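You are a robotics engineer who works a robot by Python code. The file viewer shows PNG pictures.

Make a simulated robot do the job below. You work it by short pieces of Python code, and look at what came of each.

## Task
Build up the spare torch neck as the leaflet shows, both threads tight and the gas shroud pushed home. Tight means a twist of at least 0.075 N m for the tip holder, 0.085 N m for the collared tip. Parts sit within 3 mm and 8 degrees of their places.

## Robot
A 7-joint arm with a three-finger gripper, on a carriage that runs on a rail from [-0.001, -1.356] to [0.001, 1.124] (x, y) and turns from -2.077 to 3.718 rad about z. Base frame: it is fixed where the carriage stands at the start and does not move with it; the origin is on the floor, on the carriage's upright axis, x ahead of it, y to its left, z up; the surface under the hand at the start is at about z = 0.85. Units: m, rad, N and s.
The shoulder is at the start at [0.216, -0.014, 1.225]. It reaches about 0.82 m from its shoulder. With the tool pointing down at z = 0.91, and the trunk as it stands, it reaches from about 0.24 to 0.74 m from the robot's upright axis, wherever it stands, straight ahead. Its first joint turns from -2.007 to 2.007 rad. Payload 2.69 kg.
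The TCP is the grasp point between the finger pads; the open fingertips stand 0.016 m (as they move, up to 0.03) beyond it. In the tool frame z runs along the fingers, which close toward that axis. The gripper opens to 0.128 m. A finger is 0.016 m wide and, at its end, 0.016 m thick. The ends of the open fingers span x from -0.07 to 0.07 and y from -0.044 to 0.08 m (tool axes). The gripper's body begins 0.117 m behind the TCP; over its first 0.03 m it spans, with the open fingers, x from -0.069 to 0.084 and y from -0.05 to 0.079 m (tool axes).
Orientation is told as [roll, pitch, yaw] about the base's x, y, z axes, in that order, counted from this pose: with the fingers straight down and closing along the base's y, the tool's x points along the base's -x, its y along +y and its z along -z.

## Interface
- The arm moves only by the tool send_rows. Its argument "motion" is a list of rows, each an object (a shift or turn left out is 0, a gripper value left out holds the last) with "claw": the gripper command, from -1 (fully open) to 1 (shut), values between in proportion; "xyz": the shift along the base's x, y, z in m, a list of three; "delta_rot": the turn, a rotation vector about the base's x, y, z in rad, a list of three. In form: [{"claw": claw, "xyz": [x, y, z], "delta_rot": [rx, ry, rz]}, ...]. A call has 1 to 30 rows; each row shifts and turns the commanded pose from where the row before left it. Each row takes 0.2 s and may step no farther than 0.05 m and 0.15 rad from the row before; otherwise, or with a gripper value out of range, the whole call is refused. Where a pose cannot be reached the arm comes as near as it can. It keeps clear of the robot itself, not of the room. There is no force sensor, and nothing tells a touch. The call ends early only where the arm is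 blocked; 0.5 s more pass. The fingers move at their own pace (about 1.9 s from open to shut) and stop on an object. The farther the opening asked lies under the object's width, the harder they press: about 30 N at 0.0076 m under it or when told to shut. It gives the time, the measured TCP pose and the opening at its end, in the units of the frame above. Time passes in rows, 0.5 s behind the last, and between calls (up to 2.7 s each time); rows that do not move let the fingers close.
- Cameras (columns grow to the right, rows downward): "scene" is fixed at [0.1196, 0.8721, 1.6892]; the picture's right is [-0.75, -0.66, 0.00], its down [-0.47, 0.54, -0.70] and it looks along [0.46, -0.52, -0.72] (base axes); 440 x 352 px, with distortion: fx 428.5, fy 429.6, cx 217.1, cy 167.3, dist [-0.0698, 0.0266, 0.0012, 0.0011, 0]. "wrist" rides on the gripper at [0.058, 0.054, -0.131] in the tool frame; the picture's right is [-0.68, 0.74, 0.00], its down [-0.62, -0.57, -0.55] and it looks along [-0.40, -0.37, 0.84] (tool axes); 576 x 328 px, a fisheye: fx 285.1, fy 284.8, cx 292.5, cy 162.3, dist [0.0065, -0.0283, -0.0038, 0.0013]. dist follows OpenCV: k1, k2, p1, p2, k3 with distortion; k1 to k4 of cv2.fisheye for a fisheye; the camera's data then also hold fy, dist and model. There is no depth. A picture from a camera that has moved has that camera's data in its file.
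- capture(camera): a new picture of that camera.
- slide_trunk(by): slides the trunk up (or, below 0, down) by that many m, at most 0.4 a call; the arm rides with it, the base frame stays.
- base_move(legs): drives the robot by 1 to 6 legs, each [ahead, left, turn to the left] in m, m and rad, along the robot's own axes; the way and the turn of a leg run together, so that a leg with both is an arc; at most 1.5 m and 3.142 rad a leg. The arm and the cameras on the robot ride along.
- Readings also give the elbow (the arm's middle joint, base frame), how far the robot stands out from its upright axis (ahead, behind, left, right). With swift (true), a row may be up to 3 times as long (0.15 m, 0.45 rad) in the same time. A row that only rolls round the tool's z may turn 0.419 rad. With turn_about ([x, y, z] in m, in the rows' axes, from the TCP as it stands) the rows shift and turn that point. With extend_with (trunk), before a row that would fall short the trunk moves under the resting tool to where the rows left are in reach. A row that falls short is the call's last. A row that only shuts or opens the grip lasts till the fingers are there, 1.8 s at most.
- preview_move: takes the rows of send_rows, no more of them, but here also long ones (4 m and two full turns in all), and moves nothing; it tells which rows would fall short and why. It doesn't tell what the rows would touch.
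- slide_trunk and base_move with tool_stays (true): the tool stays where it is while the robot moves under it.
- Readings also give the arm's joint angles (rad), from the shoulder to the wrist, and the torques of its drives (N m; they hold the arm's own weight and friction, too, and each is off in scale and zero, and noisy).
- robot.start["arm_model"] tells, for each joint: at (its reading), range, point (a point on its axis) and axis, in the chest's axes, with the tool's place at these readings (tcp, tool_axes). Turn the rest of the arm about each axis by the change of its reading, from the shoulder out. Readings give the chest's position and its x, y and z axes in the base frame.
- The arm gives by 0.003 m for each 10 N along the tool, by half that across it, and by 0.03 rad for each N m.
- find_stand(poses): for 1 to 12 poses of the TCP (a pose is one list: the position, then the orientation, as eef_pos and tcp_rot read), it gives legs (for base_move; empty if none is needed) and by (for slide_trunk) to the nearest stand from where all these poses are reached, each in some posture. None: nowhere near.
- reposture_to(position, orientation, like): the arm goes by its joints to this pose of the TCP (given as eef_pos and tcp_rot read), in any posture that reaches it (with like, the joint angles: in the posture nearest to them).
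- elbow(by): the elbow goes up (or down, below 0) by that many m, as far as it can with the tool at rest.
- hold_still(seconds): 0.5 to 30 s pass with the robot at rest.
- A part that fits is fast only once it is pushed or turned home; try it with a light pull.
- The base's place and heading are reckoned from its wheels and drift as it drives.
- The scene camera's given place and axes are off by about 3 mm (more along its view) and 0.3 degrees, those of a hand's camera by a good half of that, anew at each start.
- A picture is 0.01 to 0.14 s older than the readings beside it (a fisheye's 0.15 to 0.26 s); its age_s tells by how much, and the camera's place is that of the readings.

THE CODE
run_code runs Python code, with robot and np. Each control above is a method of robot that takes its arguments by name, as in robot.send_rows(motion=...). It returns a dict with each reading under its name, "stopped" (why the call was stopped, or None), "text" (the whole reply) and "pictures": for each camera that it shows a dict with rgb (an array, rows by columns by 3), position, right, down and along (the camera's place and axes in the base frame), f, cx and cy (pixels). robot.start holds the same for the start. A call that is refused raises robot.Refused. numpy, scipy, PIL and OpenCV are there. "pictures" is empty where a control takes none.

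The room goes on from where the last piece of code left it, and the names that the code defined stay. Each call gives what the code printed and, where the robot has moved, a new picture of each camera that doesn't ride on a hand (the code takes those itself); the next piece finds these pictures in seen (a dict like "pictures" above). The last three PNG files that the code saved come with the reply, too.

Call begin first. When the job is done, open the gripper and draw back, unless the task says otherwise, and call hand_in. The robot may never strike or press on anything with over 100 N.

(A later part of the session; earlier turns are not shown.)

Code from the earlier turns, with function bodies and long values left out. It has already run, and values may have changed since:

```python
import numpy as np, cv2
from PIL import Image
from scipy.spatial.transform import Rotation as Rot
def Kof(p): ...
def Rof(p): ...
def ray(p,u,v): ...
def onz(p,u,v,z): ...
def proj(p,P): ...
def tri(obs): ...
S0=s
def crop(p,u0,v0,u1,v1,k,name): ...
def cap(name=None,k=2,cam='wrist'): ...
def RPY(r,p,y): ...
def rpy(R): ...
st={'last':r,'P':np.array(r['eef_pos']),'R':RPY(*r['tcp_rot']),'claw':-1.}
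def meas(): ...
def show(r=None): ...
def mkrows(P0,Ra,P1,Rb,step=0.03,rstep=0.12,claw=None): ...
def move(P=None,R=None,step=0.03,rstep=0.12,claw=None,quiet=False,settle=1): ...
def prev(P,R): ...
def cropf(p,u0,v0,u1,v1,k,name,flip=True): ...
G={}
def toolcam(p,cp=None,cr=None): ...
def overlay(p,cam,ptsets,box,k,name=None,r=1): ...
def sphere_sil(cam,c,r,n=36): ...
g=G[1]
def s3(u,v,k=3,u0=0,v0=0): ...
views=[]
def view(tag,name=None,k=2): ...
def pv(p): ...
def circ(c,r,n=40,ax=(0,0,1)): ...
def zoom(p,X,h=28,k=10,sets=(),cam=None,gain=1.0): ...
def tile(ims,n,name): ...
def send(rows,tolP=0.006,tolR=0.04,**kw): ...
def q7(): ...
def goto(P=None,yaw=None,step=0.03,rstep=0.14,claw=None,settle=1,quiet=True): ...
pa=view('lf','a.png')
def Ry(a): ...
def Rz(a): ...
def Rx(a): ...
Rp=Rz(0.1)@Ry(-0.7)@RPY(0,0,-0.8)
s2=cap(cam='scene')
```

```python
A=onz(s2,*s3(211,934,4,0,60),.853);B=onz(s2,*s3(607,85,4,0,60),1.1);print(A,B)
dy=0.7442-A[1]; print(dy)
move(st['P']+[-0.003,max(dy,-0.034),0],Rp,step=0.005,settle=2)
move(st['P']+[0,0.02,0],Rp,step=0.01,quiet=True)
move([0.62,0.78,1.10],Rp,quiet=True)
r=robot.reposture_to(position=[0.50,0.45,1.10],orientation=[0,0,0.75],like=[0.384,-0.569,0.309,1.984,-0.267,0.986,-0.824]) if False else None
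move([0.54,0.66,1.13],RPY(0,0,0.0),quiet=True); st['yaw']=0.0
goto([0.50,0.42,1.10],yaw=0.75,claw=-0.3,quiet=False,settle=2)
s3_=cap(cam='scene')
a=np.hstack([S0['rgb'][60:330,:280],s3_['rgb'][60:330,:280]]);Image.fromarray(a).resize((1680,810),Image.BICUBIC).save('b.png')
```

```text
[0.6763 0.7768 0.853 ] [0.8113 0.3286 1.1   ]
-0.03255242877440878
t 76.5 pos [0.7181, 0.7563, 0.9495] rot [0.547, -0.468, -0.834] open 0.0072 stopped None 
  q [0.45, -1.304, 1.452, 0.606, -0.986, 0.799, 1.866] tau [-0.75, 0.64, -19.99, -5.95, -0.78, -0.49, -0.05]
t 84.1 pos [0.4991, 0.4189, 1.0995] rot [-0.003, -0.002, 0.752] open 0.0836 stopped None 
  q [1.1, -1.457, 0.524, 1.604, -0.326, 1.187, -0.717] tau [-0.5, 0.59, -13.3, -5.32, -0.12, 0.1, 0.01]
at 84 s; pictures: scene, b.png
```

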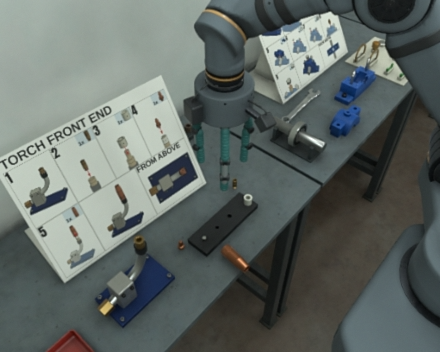

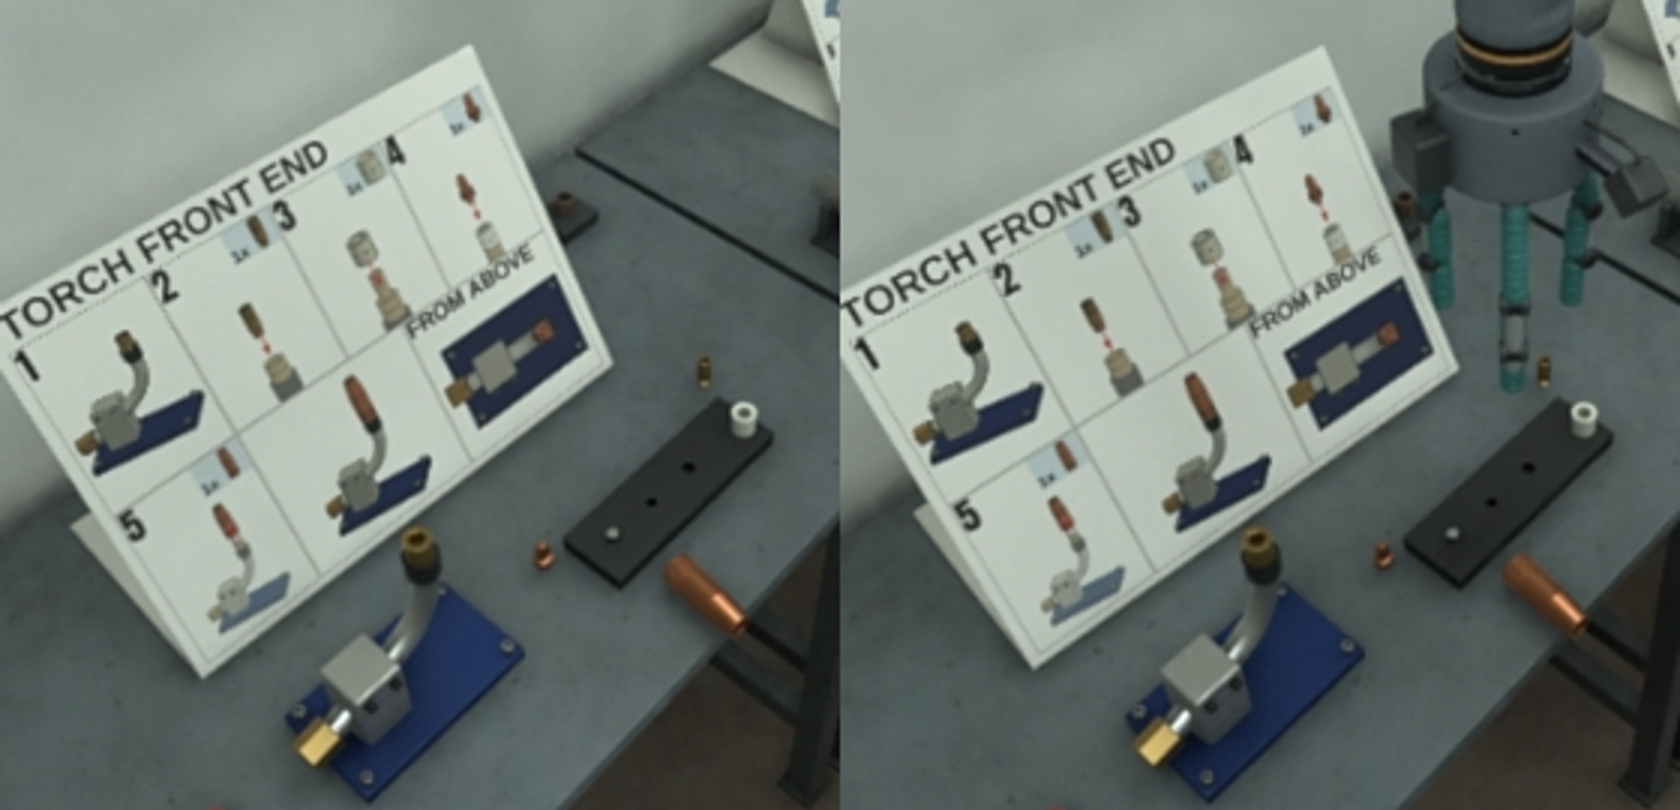

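```python
views=[v for v in views if v['tag']=='neck']
goto([0.575,0.285,1.02],claw=0.1,settle=2); pv(view('H'))
ims=[]
for yaw in [2.3,0.75,-0.8,-2.4]:
    goto([0.575,0.285,0.945],yaw,settle=2)
    p=view('H'); pv(p); ims.append(p['rgb'])
show()
Image.fromarray(np.vstack([np.hstack(ims[:2]),np.hstack(ims[2:4])])).resize((1728,984),Image.BICUBIC).save('a.png')
HV=[v for v in views if v['tag']=='H'][1:]
zs=[zoom(p,[0.575,0.285,0.868],h=25,k=12,gain=1.6) for p in HV]
print([tuple(map(int,z[1])) for z in zs]); tile([z[0] for z in zs],2,'b.png')
```

```text
H cmd [0.575 0.285 1.02 ] eef-cmd [-1.2 -2.2  0.4] rot-cmd [ 0.5815 -3.5583 -0.003 ] cam in tool [  59.4525   53.4408 -132.7861] cam in cmd [  62.2279   52.9145 -132.9   ]
H cmd [0.575 0.285 0.945] eef-cmd [ 0.1 -1.9  2.6] rot-cmd [ 6.4739  1.7573 -1.009 ] cam in tool [  59.2757   52.7594 -130.8169] cam in cmd [  61.4889   54.403  -132.9   ]
H cmd [0.575 0.285 0.945] eef-cmd [-0.4 -2.2  2.2] rot-cmd [-0.0515 -1.4133 -2.0005] cam in tool [  58.2684   53.3739 -129.4118] cam in cmd [  60.0829   52.2829 -131.5   ]
H cmd [0.575 0.285 0.945] eef-cmd [-0.3 -2.4  0.2] rot-cmd [-0.0235 -1.414  -3.9995] cam in tool [  57.6558   53.7255 -131.7041] cam in cmd [  56.0601   51.9372 -131.9   ]
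H cmd [0.575 0.285 0.945] eef-cmd [ 0.  -2.3  0.3] rot-cmd [-0.3541  7.8022 -3.015 ] cam in tool [  59.8259   54.2613 -132.6343] cam in cmd [  58.9003   56.8014 -132.3   ]
t 94.0 pos [0.575, 0.2827, 0.9453] rot [-0.005, -0.006, -2.403] open 0.0579 stopped None 
  q [1.196, -1.213, 1.021, 1.288, -0.262, 0.981, 2.161] tau [-0.78, 0.12, -17.18, -4.54, -0.12, -0.07, -0.07]
[(269, 77), (270, 75), (267, 71), (265, 76)]
at 94 s; pictures: scene, a.png, b.png
```

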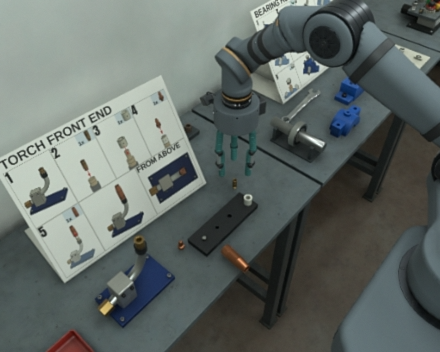

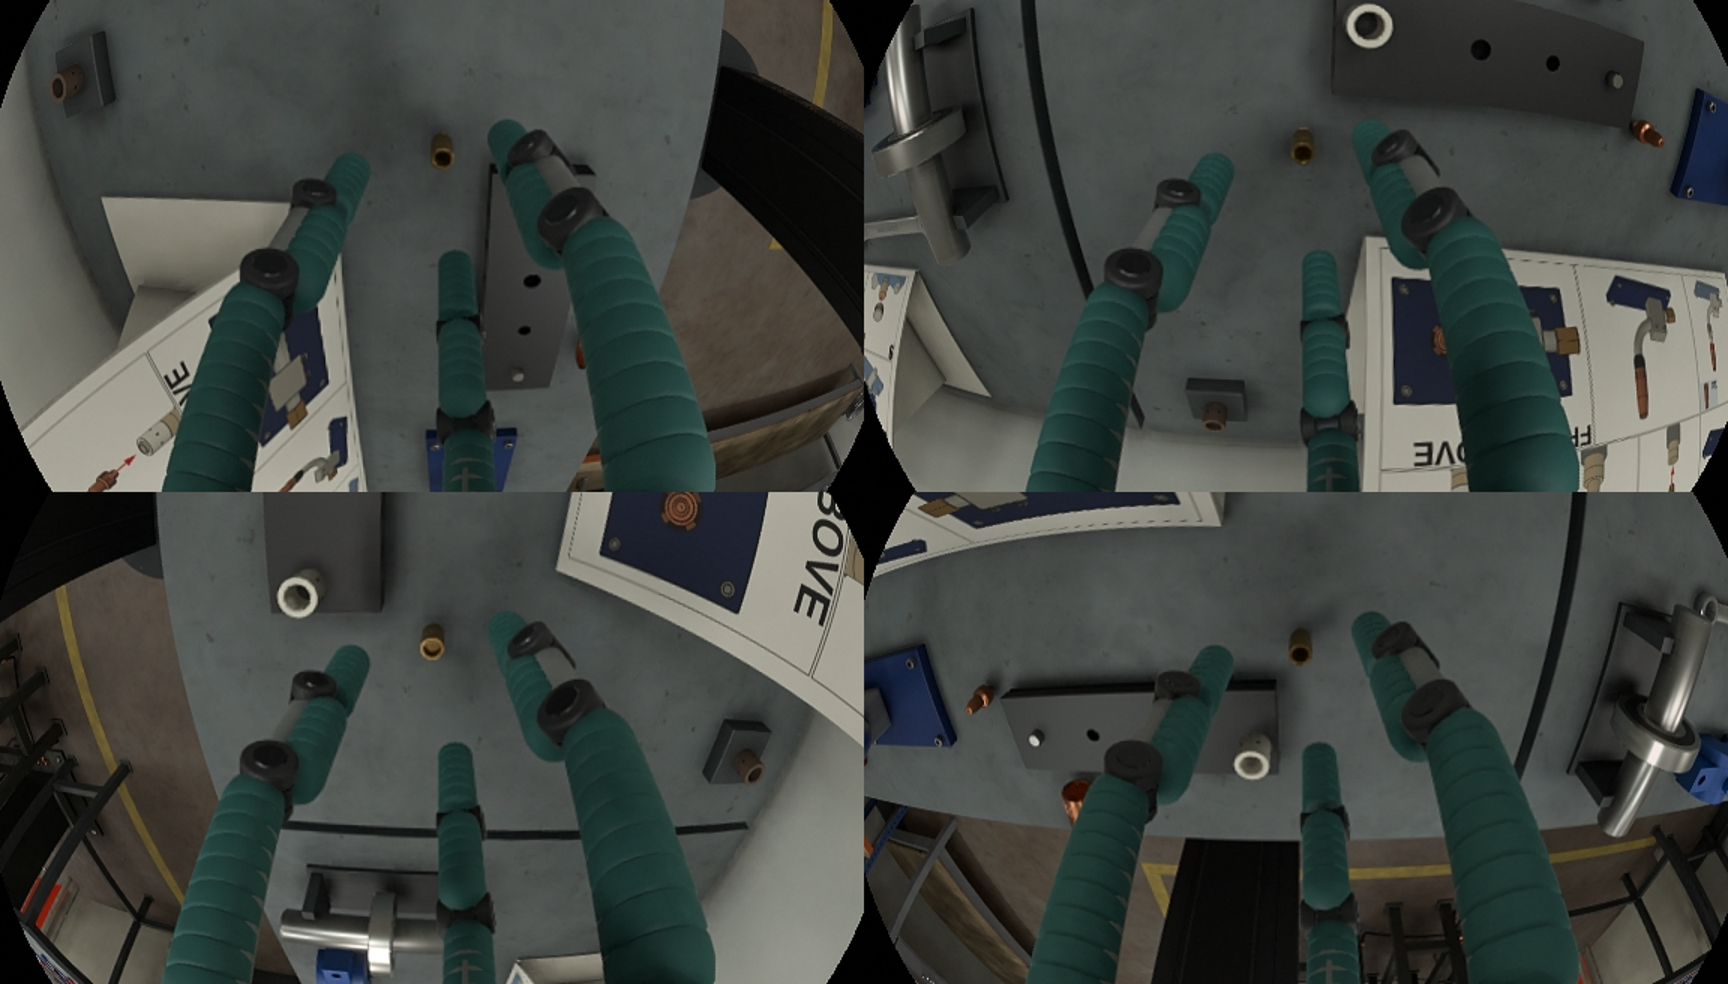

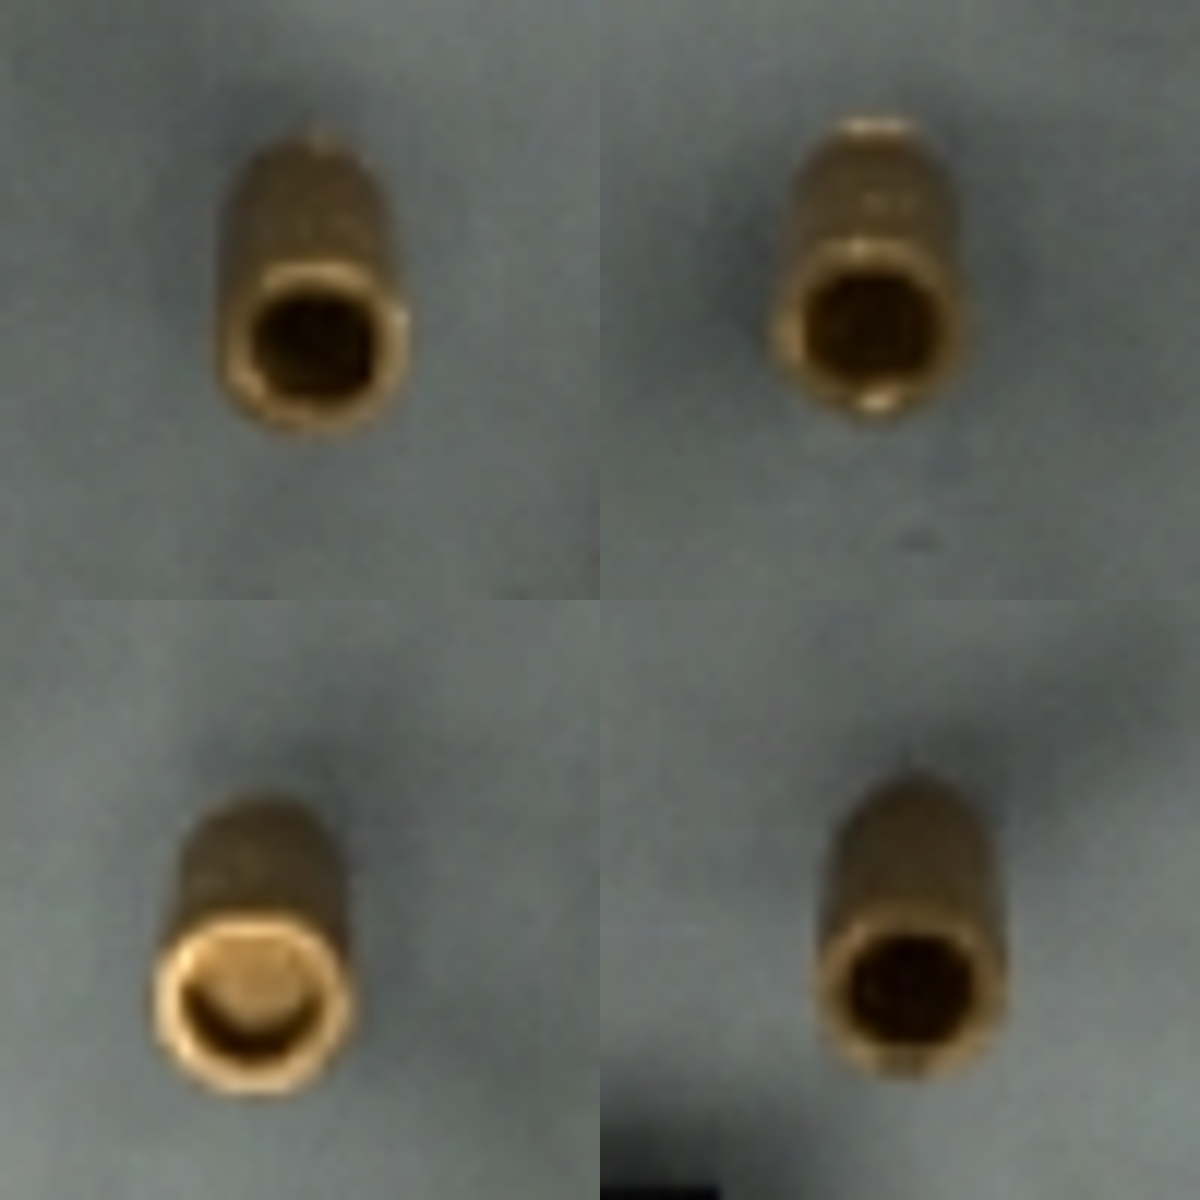

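```python
from scipy.optimize import least_squares
from scipy.ndimage import map_coordinates
camP0=np.array([0.0585,0.0537,-0.1313])
camR0=Rot.from_matrix(np.array([RPY(*v['rot']).T@Rof(v) for v in views])).mean().as_matrix()
print(camR0.T, np.mean([RPY(*v['rot']).T@(v['position']-v['eef']) for v in views],0))
def he(x): return camP0+x[:3]*1e-3, Rot.from_rotvec(x[3:6]*1e-3).as_matrix()@camR0
def edge_pts(F,pts,nrm,w=3.0,sign=-1):
    t=np.linspace(-w,w,int(w*10)+1); out=[];stg=[]
    for p_,n_ in zip(pts,nrm):
        xy=p_+np.outer(t,n_); f=map_coordinates(F,[xy[:,1],xy[:,0]],order=3,mode='nearest')
        g=np.gradient(f,t); g=np.abs(g) if sign==0 else g*sign
        i=np.argmax(g); out.append(p_+t[i]*n_); stg.append(g[i] if 0<i<len(t)-1 else 0)
    return np.array(out),np.array(stg)
ops={-1:.1282,0:.0642,0.5:.0321,0.8:.0126}
z0={-1:.009,0:.022,0.5:.024,0.8:.0235}
FE=[];ims=[]
TC=toolcam(g,camP0+camR0[:,0]*0.001,camR0)
for c,o in ops.items():
    a=G[c]['rgb'].astype(float); F=cv2.GaussianBlur(a[...,0],(0,0),0.5)
    for j,an in enumerate(np.radians([90,210,330])):
        if c==0.8 and j==1: continue
        C=np.array([(o/2+.008)*np.cos(an),(o/2+.008)*np.sin(an),z0[c]])
        sil=sphere_sil(TC,C,.008,60); sil=sil[sil[:,2]>C[2]+0.0003]
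        uv=proj(TC,sil); cc=proj(TC,C)[0]; n=uv-cc; n/=np.linalg.norm(n,axis=1)[:,None]
        e,sg=edge_pts(F,uv,n,4.0,+1); e=e[sg>5]
        FE.append((c,j,e))
        im,(u0,v0)=zoom(G[c],C,h=25,k=8,cam=TC,gain=1.5)
        for u,v in e: cv2.circle(im,(int((u-u0+.5)*8),int((v-v0+.5)*8)),1,(255,0,0),-1)
        ims.append(im)
tile(ims,4,'a.png')
```

```text
[[-0.6756  0.7373 -0.0005]
 [-0.6162 -0.5651 -0.5486]
 [-0.4047 -0.3703  0.8361]] [ 0.0589  0.0533 -0.1314]
at 94 s; pictures: a.png
```

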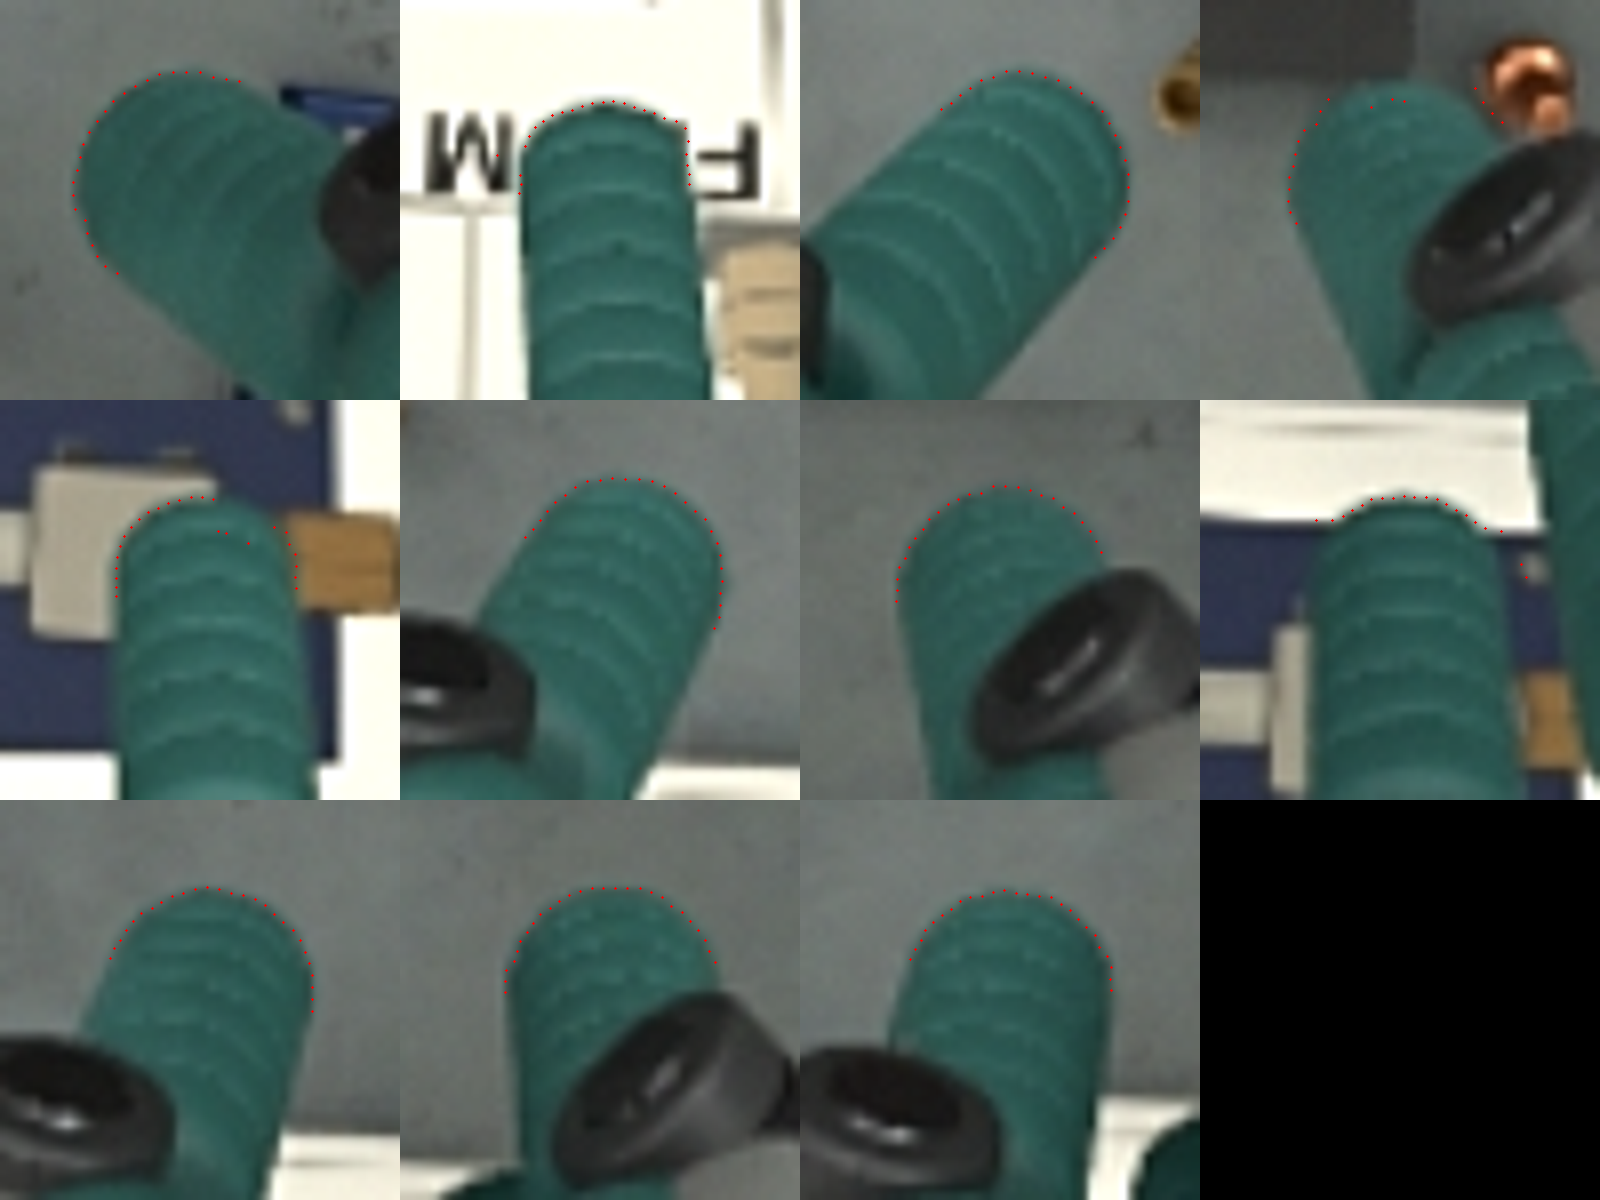

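```python
camP0=np.array([0.0589,0.0533,-0.1314]); HX=np.zeros(6)
def vcam(v,hx=None,d=None,off=np.zeros(3)):
    cp,cr=he(HX if hx is None else hx)
    P=v['cmdP']+v.get('off',np.zeros(3));R=v['cmdR']
    if d is not None: P=P+d[:3]*1e-3; R=Rot.from_rotvec(d[3:]*1e-3).as_matrix()@R
    return toolcam(v,P+R@cp,R@cr)
def gradimg(v):
    if 'gx' not in v:
        a=cv2.GaussianBlur(np.sqrt(v['rgb'].astype(np.float32)),(0,0),0.6)
        v['gx']=cv2.Sobel(a,cv2.CV_32F,1,0,ksize=1)/2; v['gy']=cv2.Sobel(a,cv2.CV_32F,0,1,ksize=1)/2
    return v['gx'],v['gy']
def findcirc(v,cam,C,rs,w=7):
    gx,gy=gradimg(v); c0=proj(cam,C)[0]
    uv=np.vstack([proj(cam,circ(C,r,32)) for r in rs]); n=uv-c0; n/=np.linalg.norm(n,axis=1)[:,None]
    def sc(offs):
        X=uv[None]+offs[:,None]; tot=0
        for ch in range(3):
            a=map_coordinates(gx[...,ch],[X[...,1],X[...,0]],order=1)*n[:,0]+map_coordinates(gy[...,ch],[X[...,1],X[...,0]],order=1)*n[:,1]; tot=tot+a*a
        return (tot**0.35).mean(1)
    t=np.arange(-w,w+.01,0.5); o=np.array(np.meshgrid(t,t)).reshape(2,-1).T; b=o[np.argmax(sc(o))]
    t=np.arange(-1,1.01,0.1); o=np.array(np.meshgrid(t,t)).reshape(2,-1).T+b; s_=sc(o); wt=np.clip(s_-0.96*s_.max(),0,None); b=(o*wt[:,None]).sum(0)/wt.sum()
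    return c0+b,uv+b,s_.max()
for v in views:
    if v['tag']=='H': v['off']=np.array([-0.0005,-0.002,0.0008])
feats={'neck':([0.5457,0.6123,0.998],[0.010,0.0053]),'holder':([0.574,0.284,0.879],[0.006,0.004]),'diff':([0.510,0.312,0.886],[0.0098,0.006]),
 'h1':([0.521,0.371,0.860],[0.005]),'h2':([0.521,0.415,0.86],[0.004]),'peg':([0.521,0.462,0.868],[0.0045])}
def detect(vs,feats,w=7,name='a.png',k=5,n=10):
    obs=[];ims=[]
    for i,v in enumerate(vs):
        cam=vcam(v,d=v.get('d'))
        for f,(C,rs) in feats.items():
            c0=proj(cam,C)[0]
            if not(12<c0[0]<564 and 10<c0[1]<318): continue
            c,uv,s_=findcirc(v,cam,np.array(C),rs,w)
            im,(u0,v0)=zoom(v,C,h=18,k=k,cam=cam,gain=1.4)
            for u,vv in uv: cv2.circle(im,(int((u-u0+.5)*k),int((vv-v0+.5)*k)),1,(255,0,0),-1)
            cv2.putText(im,f'{len(obs)} v{i} {f}',(2,14),0,0.5,(255,255,0),1); ims.append(im); obs.append((i,f,c))
    tile(ims,n,name); return obs
obs=detect(views,feats,n=9)
```

```text
at 94 s; pictures: a.png
```

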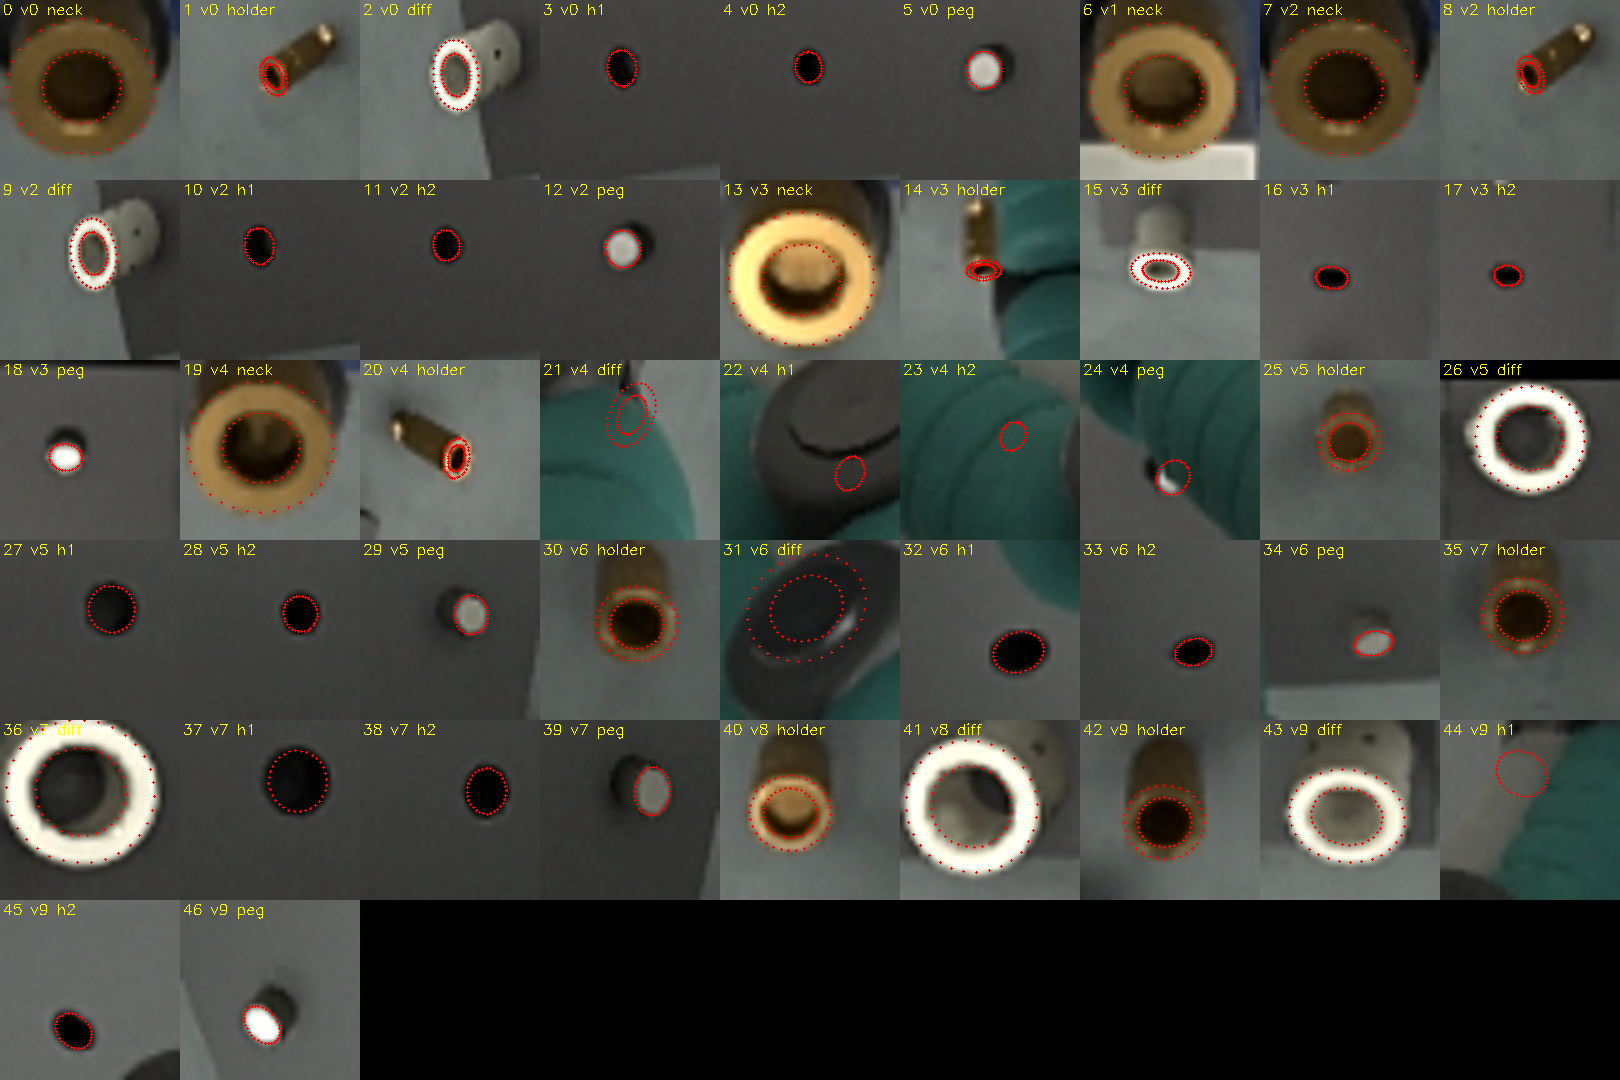

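```python
bad={21,22,23,24,31,44,14}
ob=[o for i,o in enumerate(obs) if i not in bad]
fn=list(feats); cs=list(ops)
def fres(hx,zs,dr):
    cp,cr=he(hx); T=toolcam(g,cp,cr); out=[]
    for c,j,e in FE:
        if (c,j) in [(0.5,1)]: continue
        an=np.radians([90,210,330])[j]; rho=ops[c]/2+.008+dr[0]*1e-3
        C=np.array([rho*np.cos(an),rho*np.sin(an),zs[cs.index(c)]*1e-3])-cp
        n=cv2.fisheye.undistortPoints(e[None].copy(),Kof(g),np.array(g['dist']))[0]; d=np.c_[n,np.ones(len(n))]@cr.T; d/=np.linalg.norm(d,axis=1)[:,None]
        out.append((np.linalg.norm(np.cross(d,C),axis=1)*1e3-8-dr[1])/0.3)
    return np.concatenate(out)
nv=len(views)
def res(x,verbose=False):
    hx=x[:6];zs=x[6:10];dr=x[10:12];X=x[12:12+3*len(fn)].reshape(-1,3)*1e-3;D=x[12+3*len(fn):-12].reshape(-1,6);Gp=x[-12:].reshape(2,6)
    r=[hx/np.array([1.7]*3+[3]*3),dr/np.array([.3,.3]),fres(hx,zs,dr),(D/np.array([.4,.4,.4,2,2,2])).ravel(),(Gp/np.array([1,1,1,3,3,3])).ravel()]
    cams=[vcam(v,hx,D[i]+Gp[int(v['tag']=='H')]) for i,v in enumerate(views)]
    e=np.array([proj(cams[i],X[fn.index(f)])[0]-c for i,f,c in ob])
    if verbose: print('hx',hx,'\nzs',zs,'dr',dr,'\n',dict(zip(fn,X)),'\n',D.round(1),'\n',Gp,'\nrms px',e.std(),'finger',np.median(np.abs(fres(hx,zs,dr)))*.3)
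    return np.concatenate(r+[e.ravel()/0.25])
x0=np.concatenate([np.zeros(6),[9,22,24,23],[0,0],np.array([feats[f][0] for f in fn]).ravel()*1e3,np.zeros(nv*6+12)])
sol=least_squares(res,x0,loss='soft_l1');res(sol.x,True)
cov=np.linalg.inv(sol.jac.T@sol.jac);print(np.sqrt(np.diag(cov))[:30])
```

```text
hx [-1.3152  1.2956  0.0033  3.1292  3.1078  0.2293] 
zs [11.0615 24.6244 25.5334 24.1028] dr [0.0563 0.0051] 
 {'neck': array([0.5456, 0.6134, 0.9989]), 'holder': array([0.5716, 0.2824, 0.8775]), 'diff': array([0.5072, 0.3108, 0.8842]), 'h1': array([0.5149, 0.3722, 0.8645]), 'h2': array([0.515 , 0.4172, 0.8643]), 'peg': array([0.5153, 0.4624, 0.8712])} 
 [[ 0.2  0.1  0.2 -0.8 -0.4 -0.3]
 [-0.3  0.   0.   0.   0.3 -0. ]
 [ 0.2 -0.1 -0.1  1.  -1.5  1.4]
 [ 0.3  0.6 -0.1 -1.8  0.4 -0.8]
 [-0.6 -0.3  0.1  0.9  0.4  0.3]
 [-0.  -0.2 -0.2 -1.2 -0.1 -0.3]
 [-0.2 -0.   0.6  4.8  1.5 -1.4]
 [-0.   0.4 -0.1  0.1 -0.2  2.7]
 [ 0.5 -0.1 -0.1  0.1 -0.3  1.1]
 [-0.1 -0.1 -0.1 -1.7 -0.  -1.7]] 
 [[ 0.1363  1.2009  0.5348 -0.701  -1.3519  0.9464]
 [-0.1363 -1.201  -0.5348 -0.7953  1.2949 -0.3272]] 
rms px 0.11952037203822481 finger 0.10745303961947861
[0.2302 0.2515 1.6998 1.4832 1.3667 0.7544 1.7254 1.7432 1.7446 1.7404 0.0688 0.0472 0.8469 1.5542 2.0549 0.8754 1.5842 2.1466 0.8671 1.5694 2.1591
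 0.8596 1.522  2.2195 0.8503 1.4884 2.2396 0.85   1.4648 2.2674]
at 94 s; pictures: none, as the robot has not moved
```

```python
x=sol.x; HX=x[:6].copy(); X=x[12:30].reshape(-1,3)*1e-3; FP=dict(zip(fn,X)); D=x[30:-12].reshape(-1,6);Gp=x[-12:].reshape(2,6)
for i,v in enumerate(views): v['d']=D[i]+Gp[int(v['tag']=='H')]
OFF=np.array([-0.0006,-0.0032,0.0003]); DROT=np.array([0,0,0,-0.8,1.3,-0.3])
TC=toolcam(g,*he(HX))
def look(tag='x',name=None,k=2):
    v=view(tag,name,k); v['off']=OFF.copy(); v['d']=DROT.copy(); return v
def rod(C,prof): return [np.vstack([circ(np.array(C)+[0,0,z*1e-3],r*1e-3,24) for z,r in prof])]
goto([0.575,0.285,0.96],-0.8)
goto([0.545,0.375,0.935],claw=-0.3,settle=2)
v=look('x','a.png')
H=FP['holder']
i1,_=zoom(v,H-[0,0,0.013],h=25,k=14,cam=vcam(v,d=v['d']),gain=1.7)
i2,_=zoom(v,H-[0,0,0.013],h=25,k=14,cam=vcam(v,d=v['d']),gain=1.7,sets=rod(H,[(0,6),(-20,6),(-28,4.5)]))
v4=views[4]
i3,_=zoom(v4,H-[0,0,0.013],h=25,k=14,cam=vcam(v4,d=v4['d']),gain=1.7,sets=rod(H,[(0,6),(-20,6),(-28,4.5)]))
i4,_=zoom(v,FP['diff']-[0,0,0.01],h=25,k=14,cam=vcam(v,d=v['d']),gain=1.2,sets=rod(FP['diff'],[(0,9.8),(-20,9.8)]))
tile([i1,i2,i3,i4],2,'b.png')
```

```text
at 98 s; pictures: scene, a.png, b.png
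```

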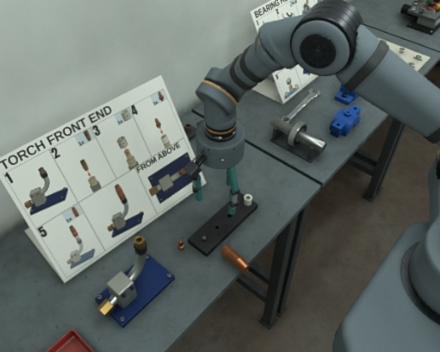

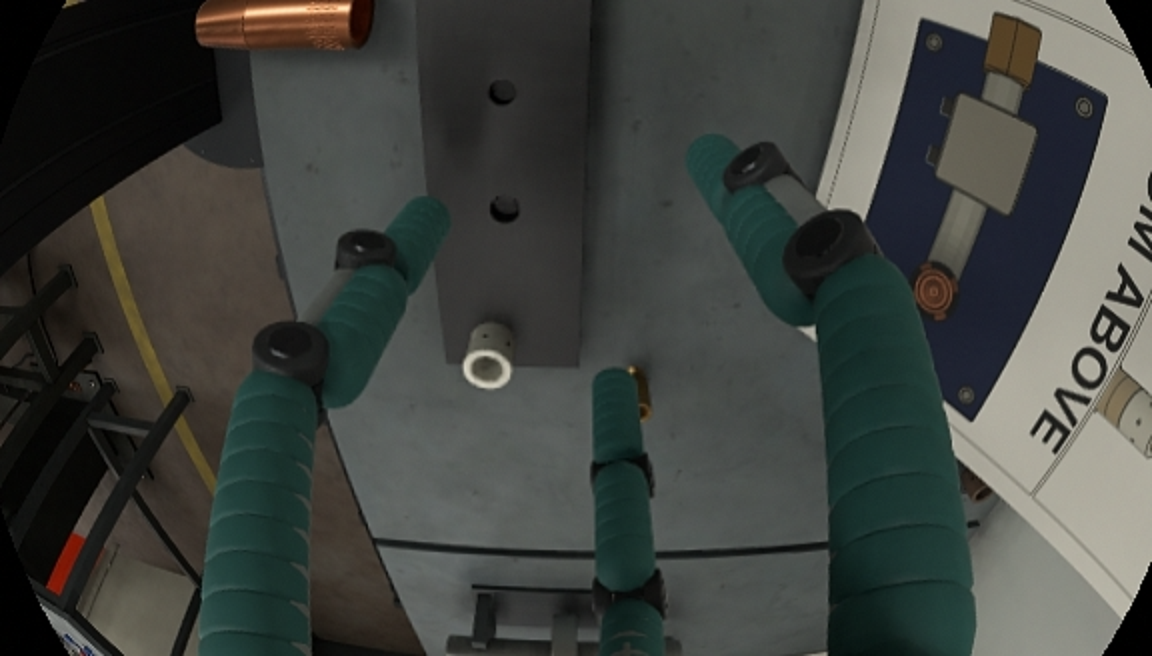

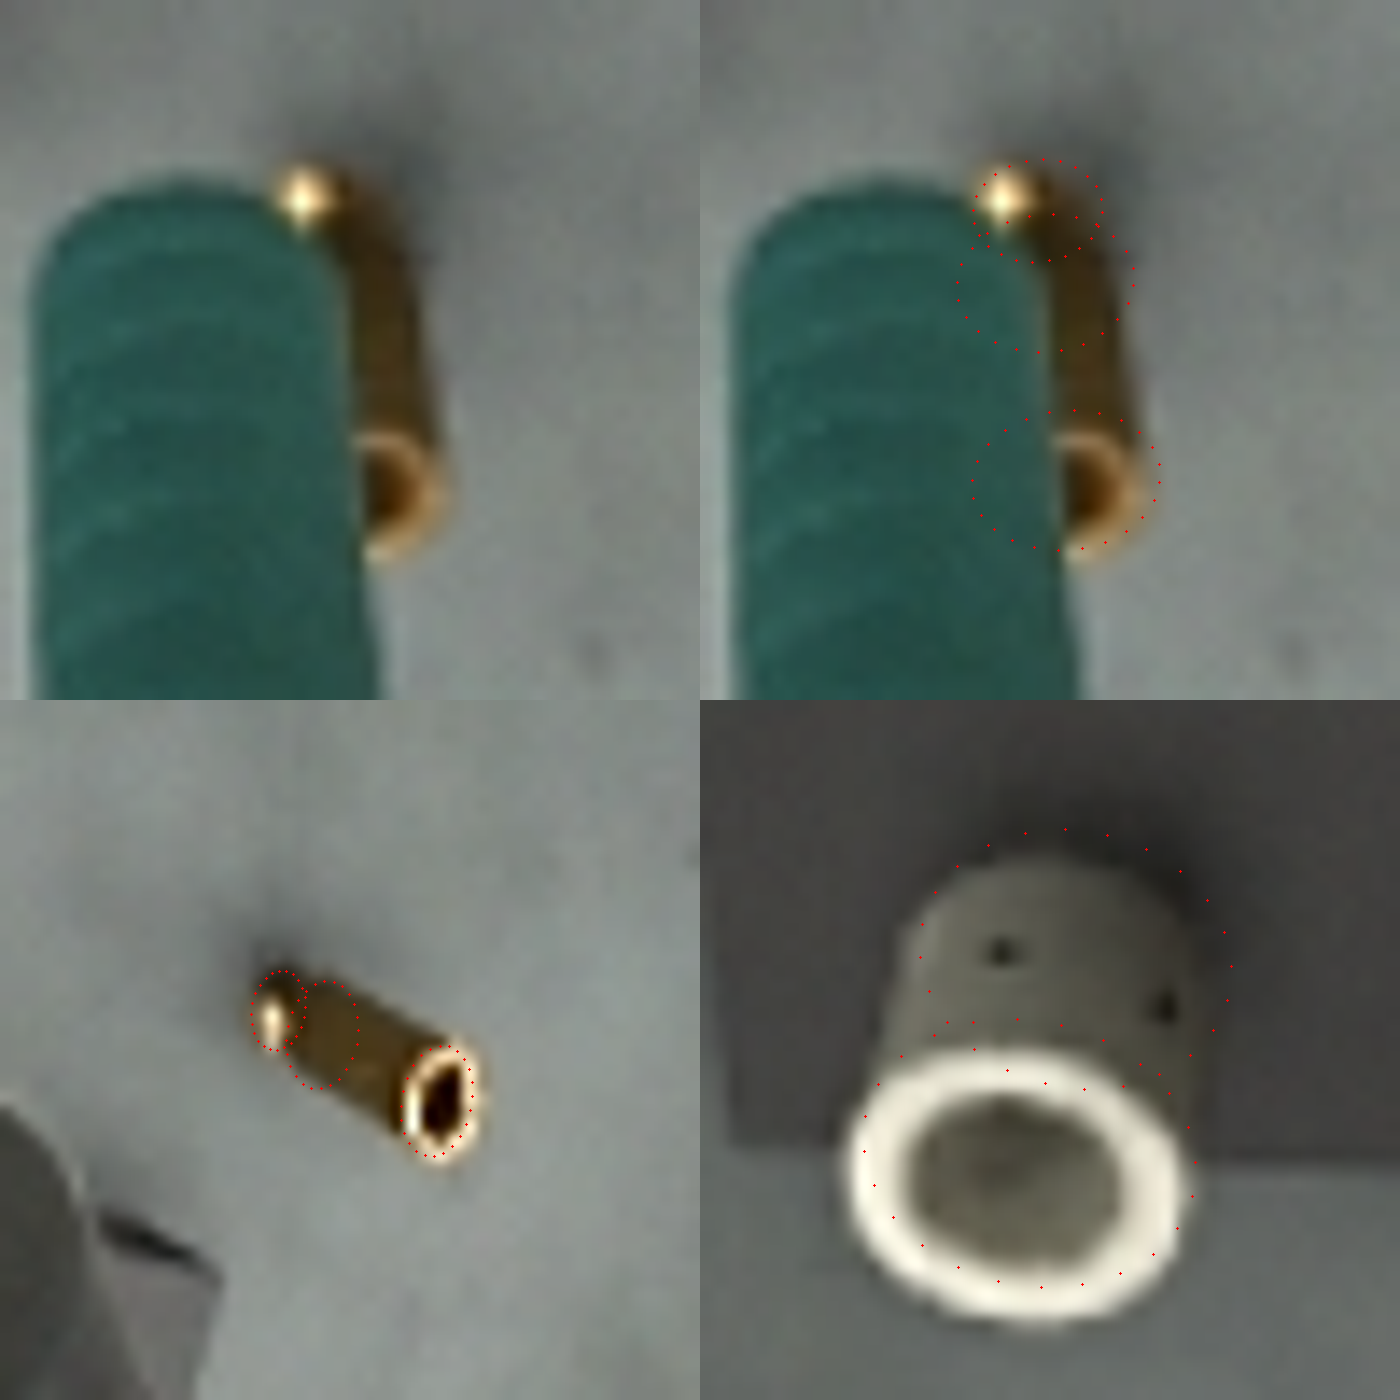

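```python
def ccam(v):   # camera in commanded coordinates
    cp,cr=he(HX); return toolcam(v,v['cmdP']+v['cmdR']@cp,v['cmdR']@cr)
def claw_of(o): return 1-2*o/0.1283
def locate(C,rs,w=8,k=8,h=28):
    v=look(); cam=ccam(v); c,uv,s_=findcirc(v,cam,np.array(C,float),rs,w)
    Xc=onz(cam,c[0],c[1],C[2])
    im,(u0,v0)=zoom(v,C,h=h,k=k,cam=cam,gain=1.4)
    for u,vv in uv: cv2.circle(im,(int((u-u0+.5)*k),int((vv-v0+.5)*k)),1,(255,0,0),-1)
    return dict(X=Xc,ob=(cam,c[0],c[1]),im=im,v=v)
goto([0.545,0.375,0.96])
Hc=H-OFF
goto([Hc[0],Hc[1],0.96],claw=claw_of(0.026))
L=[]
for yaw in [-2.6,0.52]:
    goto([Hc[0],Hc[1],0.922] if yaw<0 else None,yaw,settle=2)
    l=locate(Hc,[.006,.004]); L.append(l); print(l['X'])
print(tri([l['ob'] for l in L])); show()
tile([l['im'] for l in L],2,'a.png')
```

```text
[0.5724 0.2858 0.8772]
[0.5721 0.2851 0.8772]
(array([0.5722, 0.2854, 0.8771]), [array([0.6, 0. ]), array([0.6, 0. ])])
t 106.6 pos [0.5721, 0.2855, 0.9239] rot [-0.003, -0.005, 0.521] open 0.0265 stopped None 
  q [1.18, -1.197, 1.133, 1.319, -0.208, 0.798, -0.709] tau [-0.89, 0.57, -16.79, -4.46, 0.05, 0.04, -0.06]
at 107 s; pictures: scene, a.png
```

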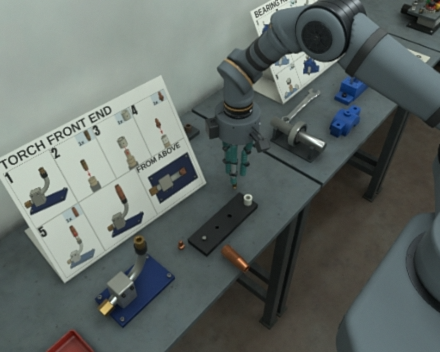

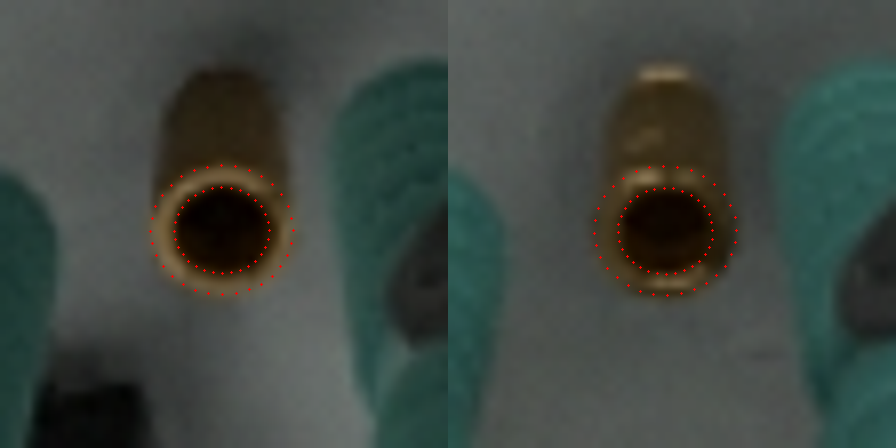

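```python
Hc=np.array([0.5722,0.2853,0.8771])
goto([Hc[0],Hc[1],0.890],step=0.008,settle=2)
l=locate(Hc,[.0058,.004],w=4,h=40); print(l['X'])
d=l['X']-st['P']; print(d)
ims=[l['im']]
if np.linalg.norm(d[:2])<0.0012:
    for o in [0.020,0.016,0.0125,0.009]:
        send([{'claw':claw_of(o)},{}]); print(o,st['last']['opening'])
    send([{'claw':1.},{},{}]); show()
    l=locate(Hc,[.0058,.004],w=4,h=40); print(l['X']); ims.append(l['im'])
tile(ims,2,'a.png')
```

```text
[0.5728 0.2854 0.8771]
[ 0.0006  0.0001 -0.0129]
0.02 0.0203
0.016 0.0164
0.0125 0.0122
0.009 0.0118
t 112.1 pos [0.5715, 0.2844, 0.8919] rot [-0.002, -0.004, 0.52] open 0.0118 stopped None 
  q [1.168, -1.183, 1.213, 1.293, -0.19, 0.735, -0.693] tau [-0.44, -0.1, -17.1, -4.06, -0.02, -0.01, -0.04]
[0.5722 0.2844 0.8771]
at 112 s; pictures: scene, a.png
```

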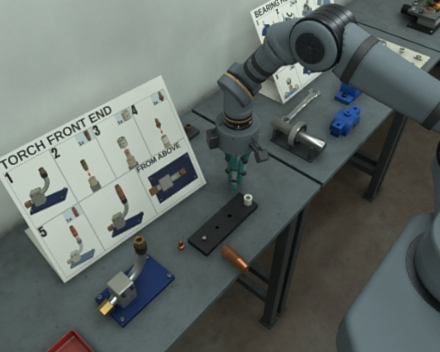

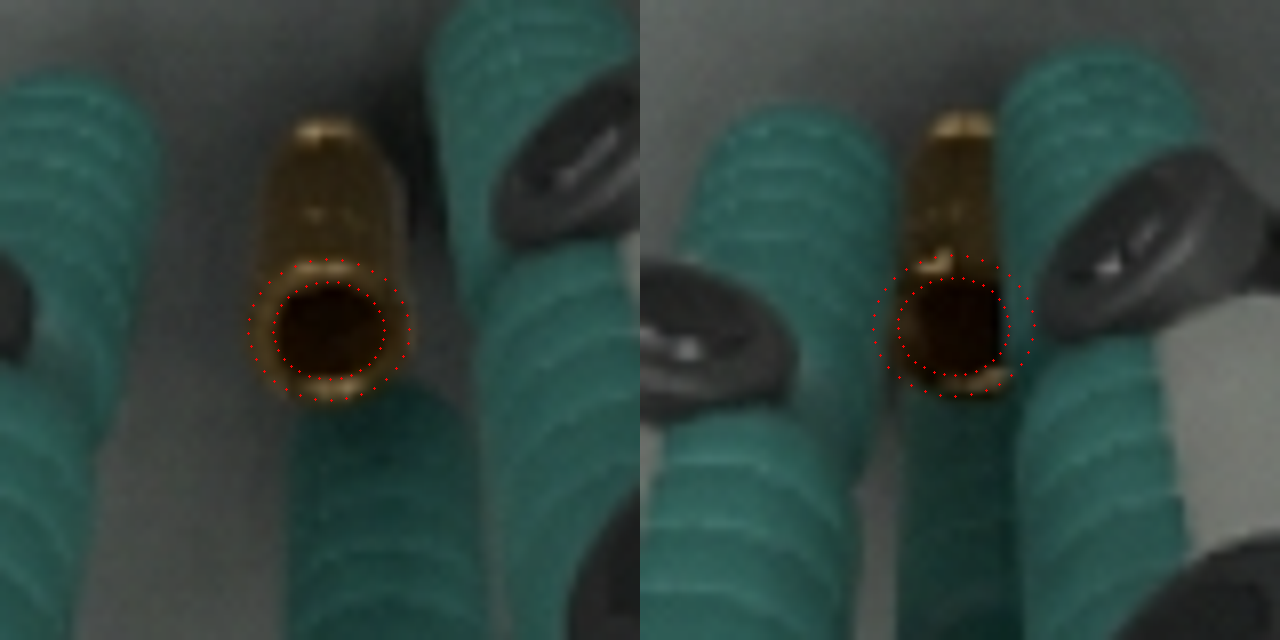

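```python
vg=l['v']
goto(st['P']+[0,0,0.03],step=0.01)
goto([0.55,0.30,1.09])
Nc=np.array([0.5462,0.6155,0.9987])
goto([Nc[0],Nc[1],1.09])
goto([Nc[0],Nc[1],1.070],step=0.01,settle=2,quiet=False)
L=[]
for yaw in [-0.8,2.3]:
    goto(None,yaw,settle=2)
    l=locate(Nc,[.010,.0053],w=9,h=45); L.append(l); print(l['X'])
print(tri([l['ob'] for l in L])); print(st['last']['text'])
tile([l['im'] for l in L],2,'a.png')
```

```text
t 118.8 pos [0.5468, 0.6133, 1.0713] rot [-0.002, -0.004, 0.52] open 0.0118 stopped None 
  q [0.607, -1.278, 0.796, 1.237, -0.365, 1.3, -0.211] tau [0.03, -0.13, -16.58, -5.25, 0.01, -0.08, -0.07]
[0.5448 0.6153 0.9987]
[0.5458 0.6142 0.9987]
(array([0.5453, 0.6147, 0.9973]), [array([0.7, 0. ]), array([0.7, 0. ])])
time_s: 123.0
eef_pos: [0.548, 0.6142, 1.0707]
tcp_rot: [0.001, -0.001, 2.296]
opening: 0.0118
joint angles: [0.478, -1.129, 0.719, 1.349, -0.351, 1.265, -1.997]
joint torques: [-0.73, -0.11, -15.36, -5.34, -0.1, 0.0, 0.0]
elbow: [0.3716, 0.481, 1.4356]
joints allow a turn about the tool's z of: [5.061, -0.873]
trunk travel left (down, up): [-0.859, 0.131]
robot x, y, heading: [0.0012, 0.4201, 0.006]
stands out: [0.618, 0.219, 0.913, 1.987]
chest position: [0.0015, 0.4201, 1.2391]
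chest axes: [[1.0, 0.0015, -0.0001], [-0.0015, 1.0, -0.0001], [0.0001, 0.0001, 1.0]]
at 123 s; pictures: scene, a.png
```

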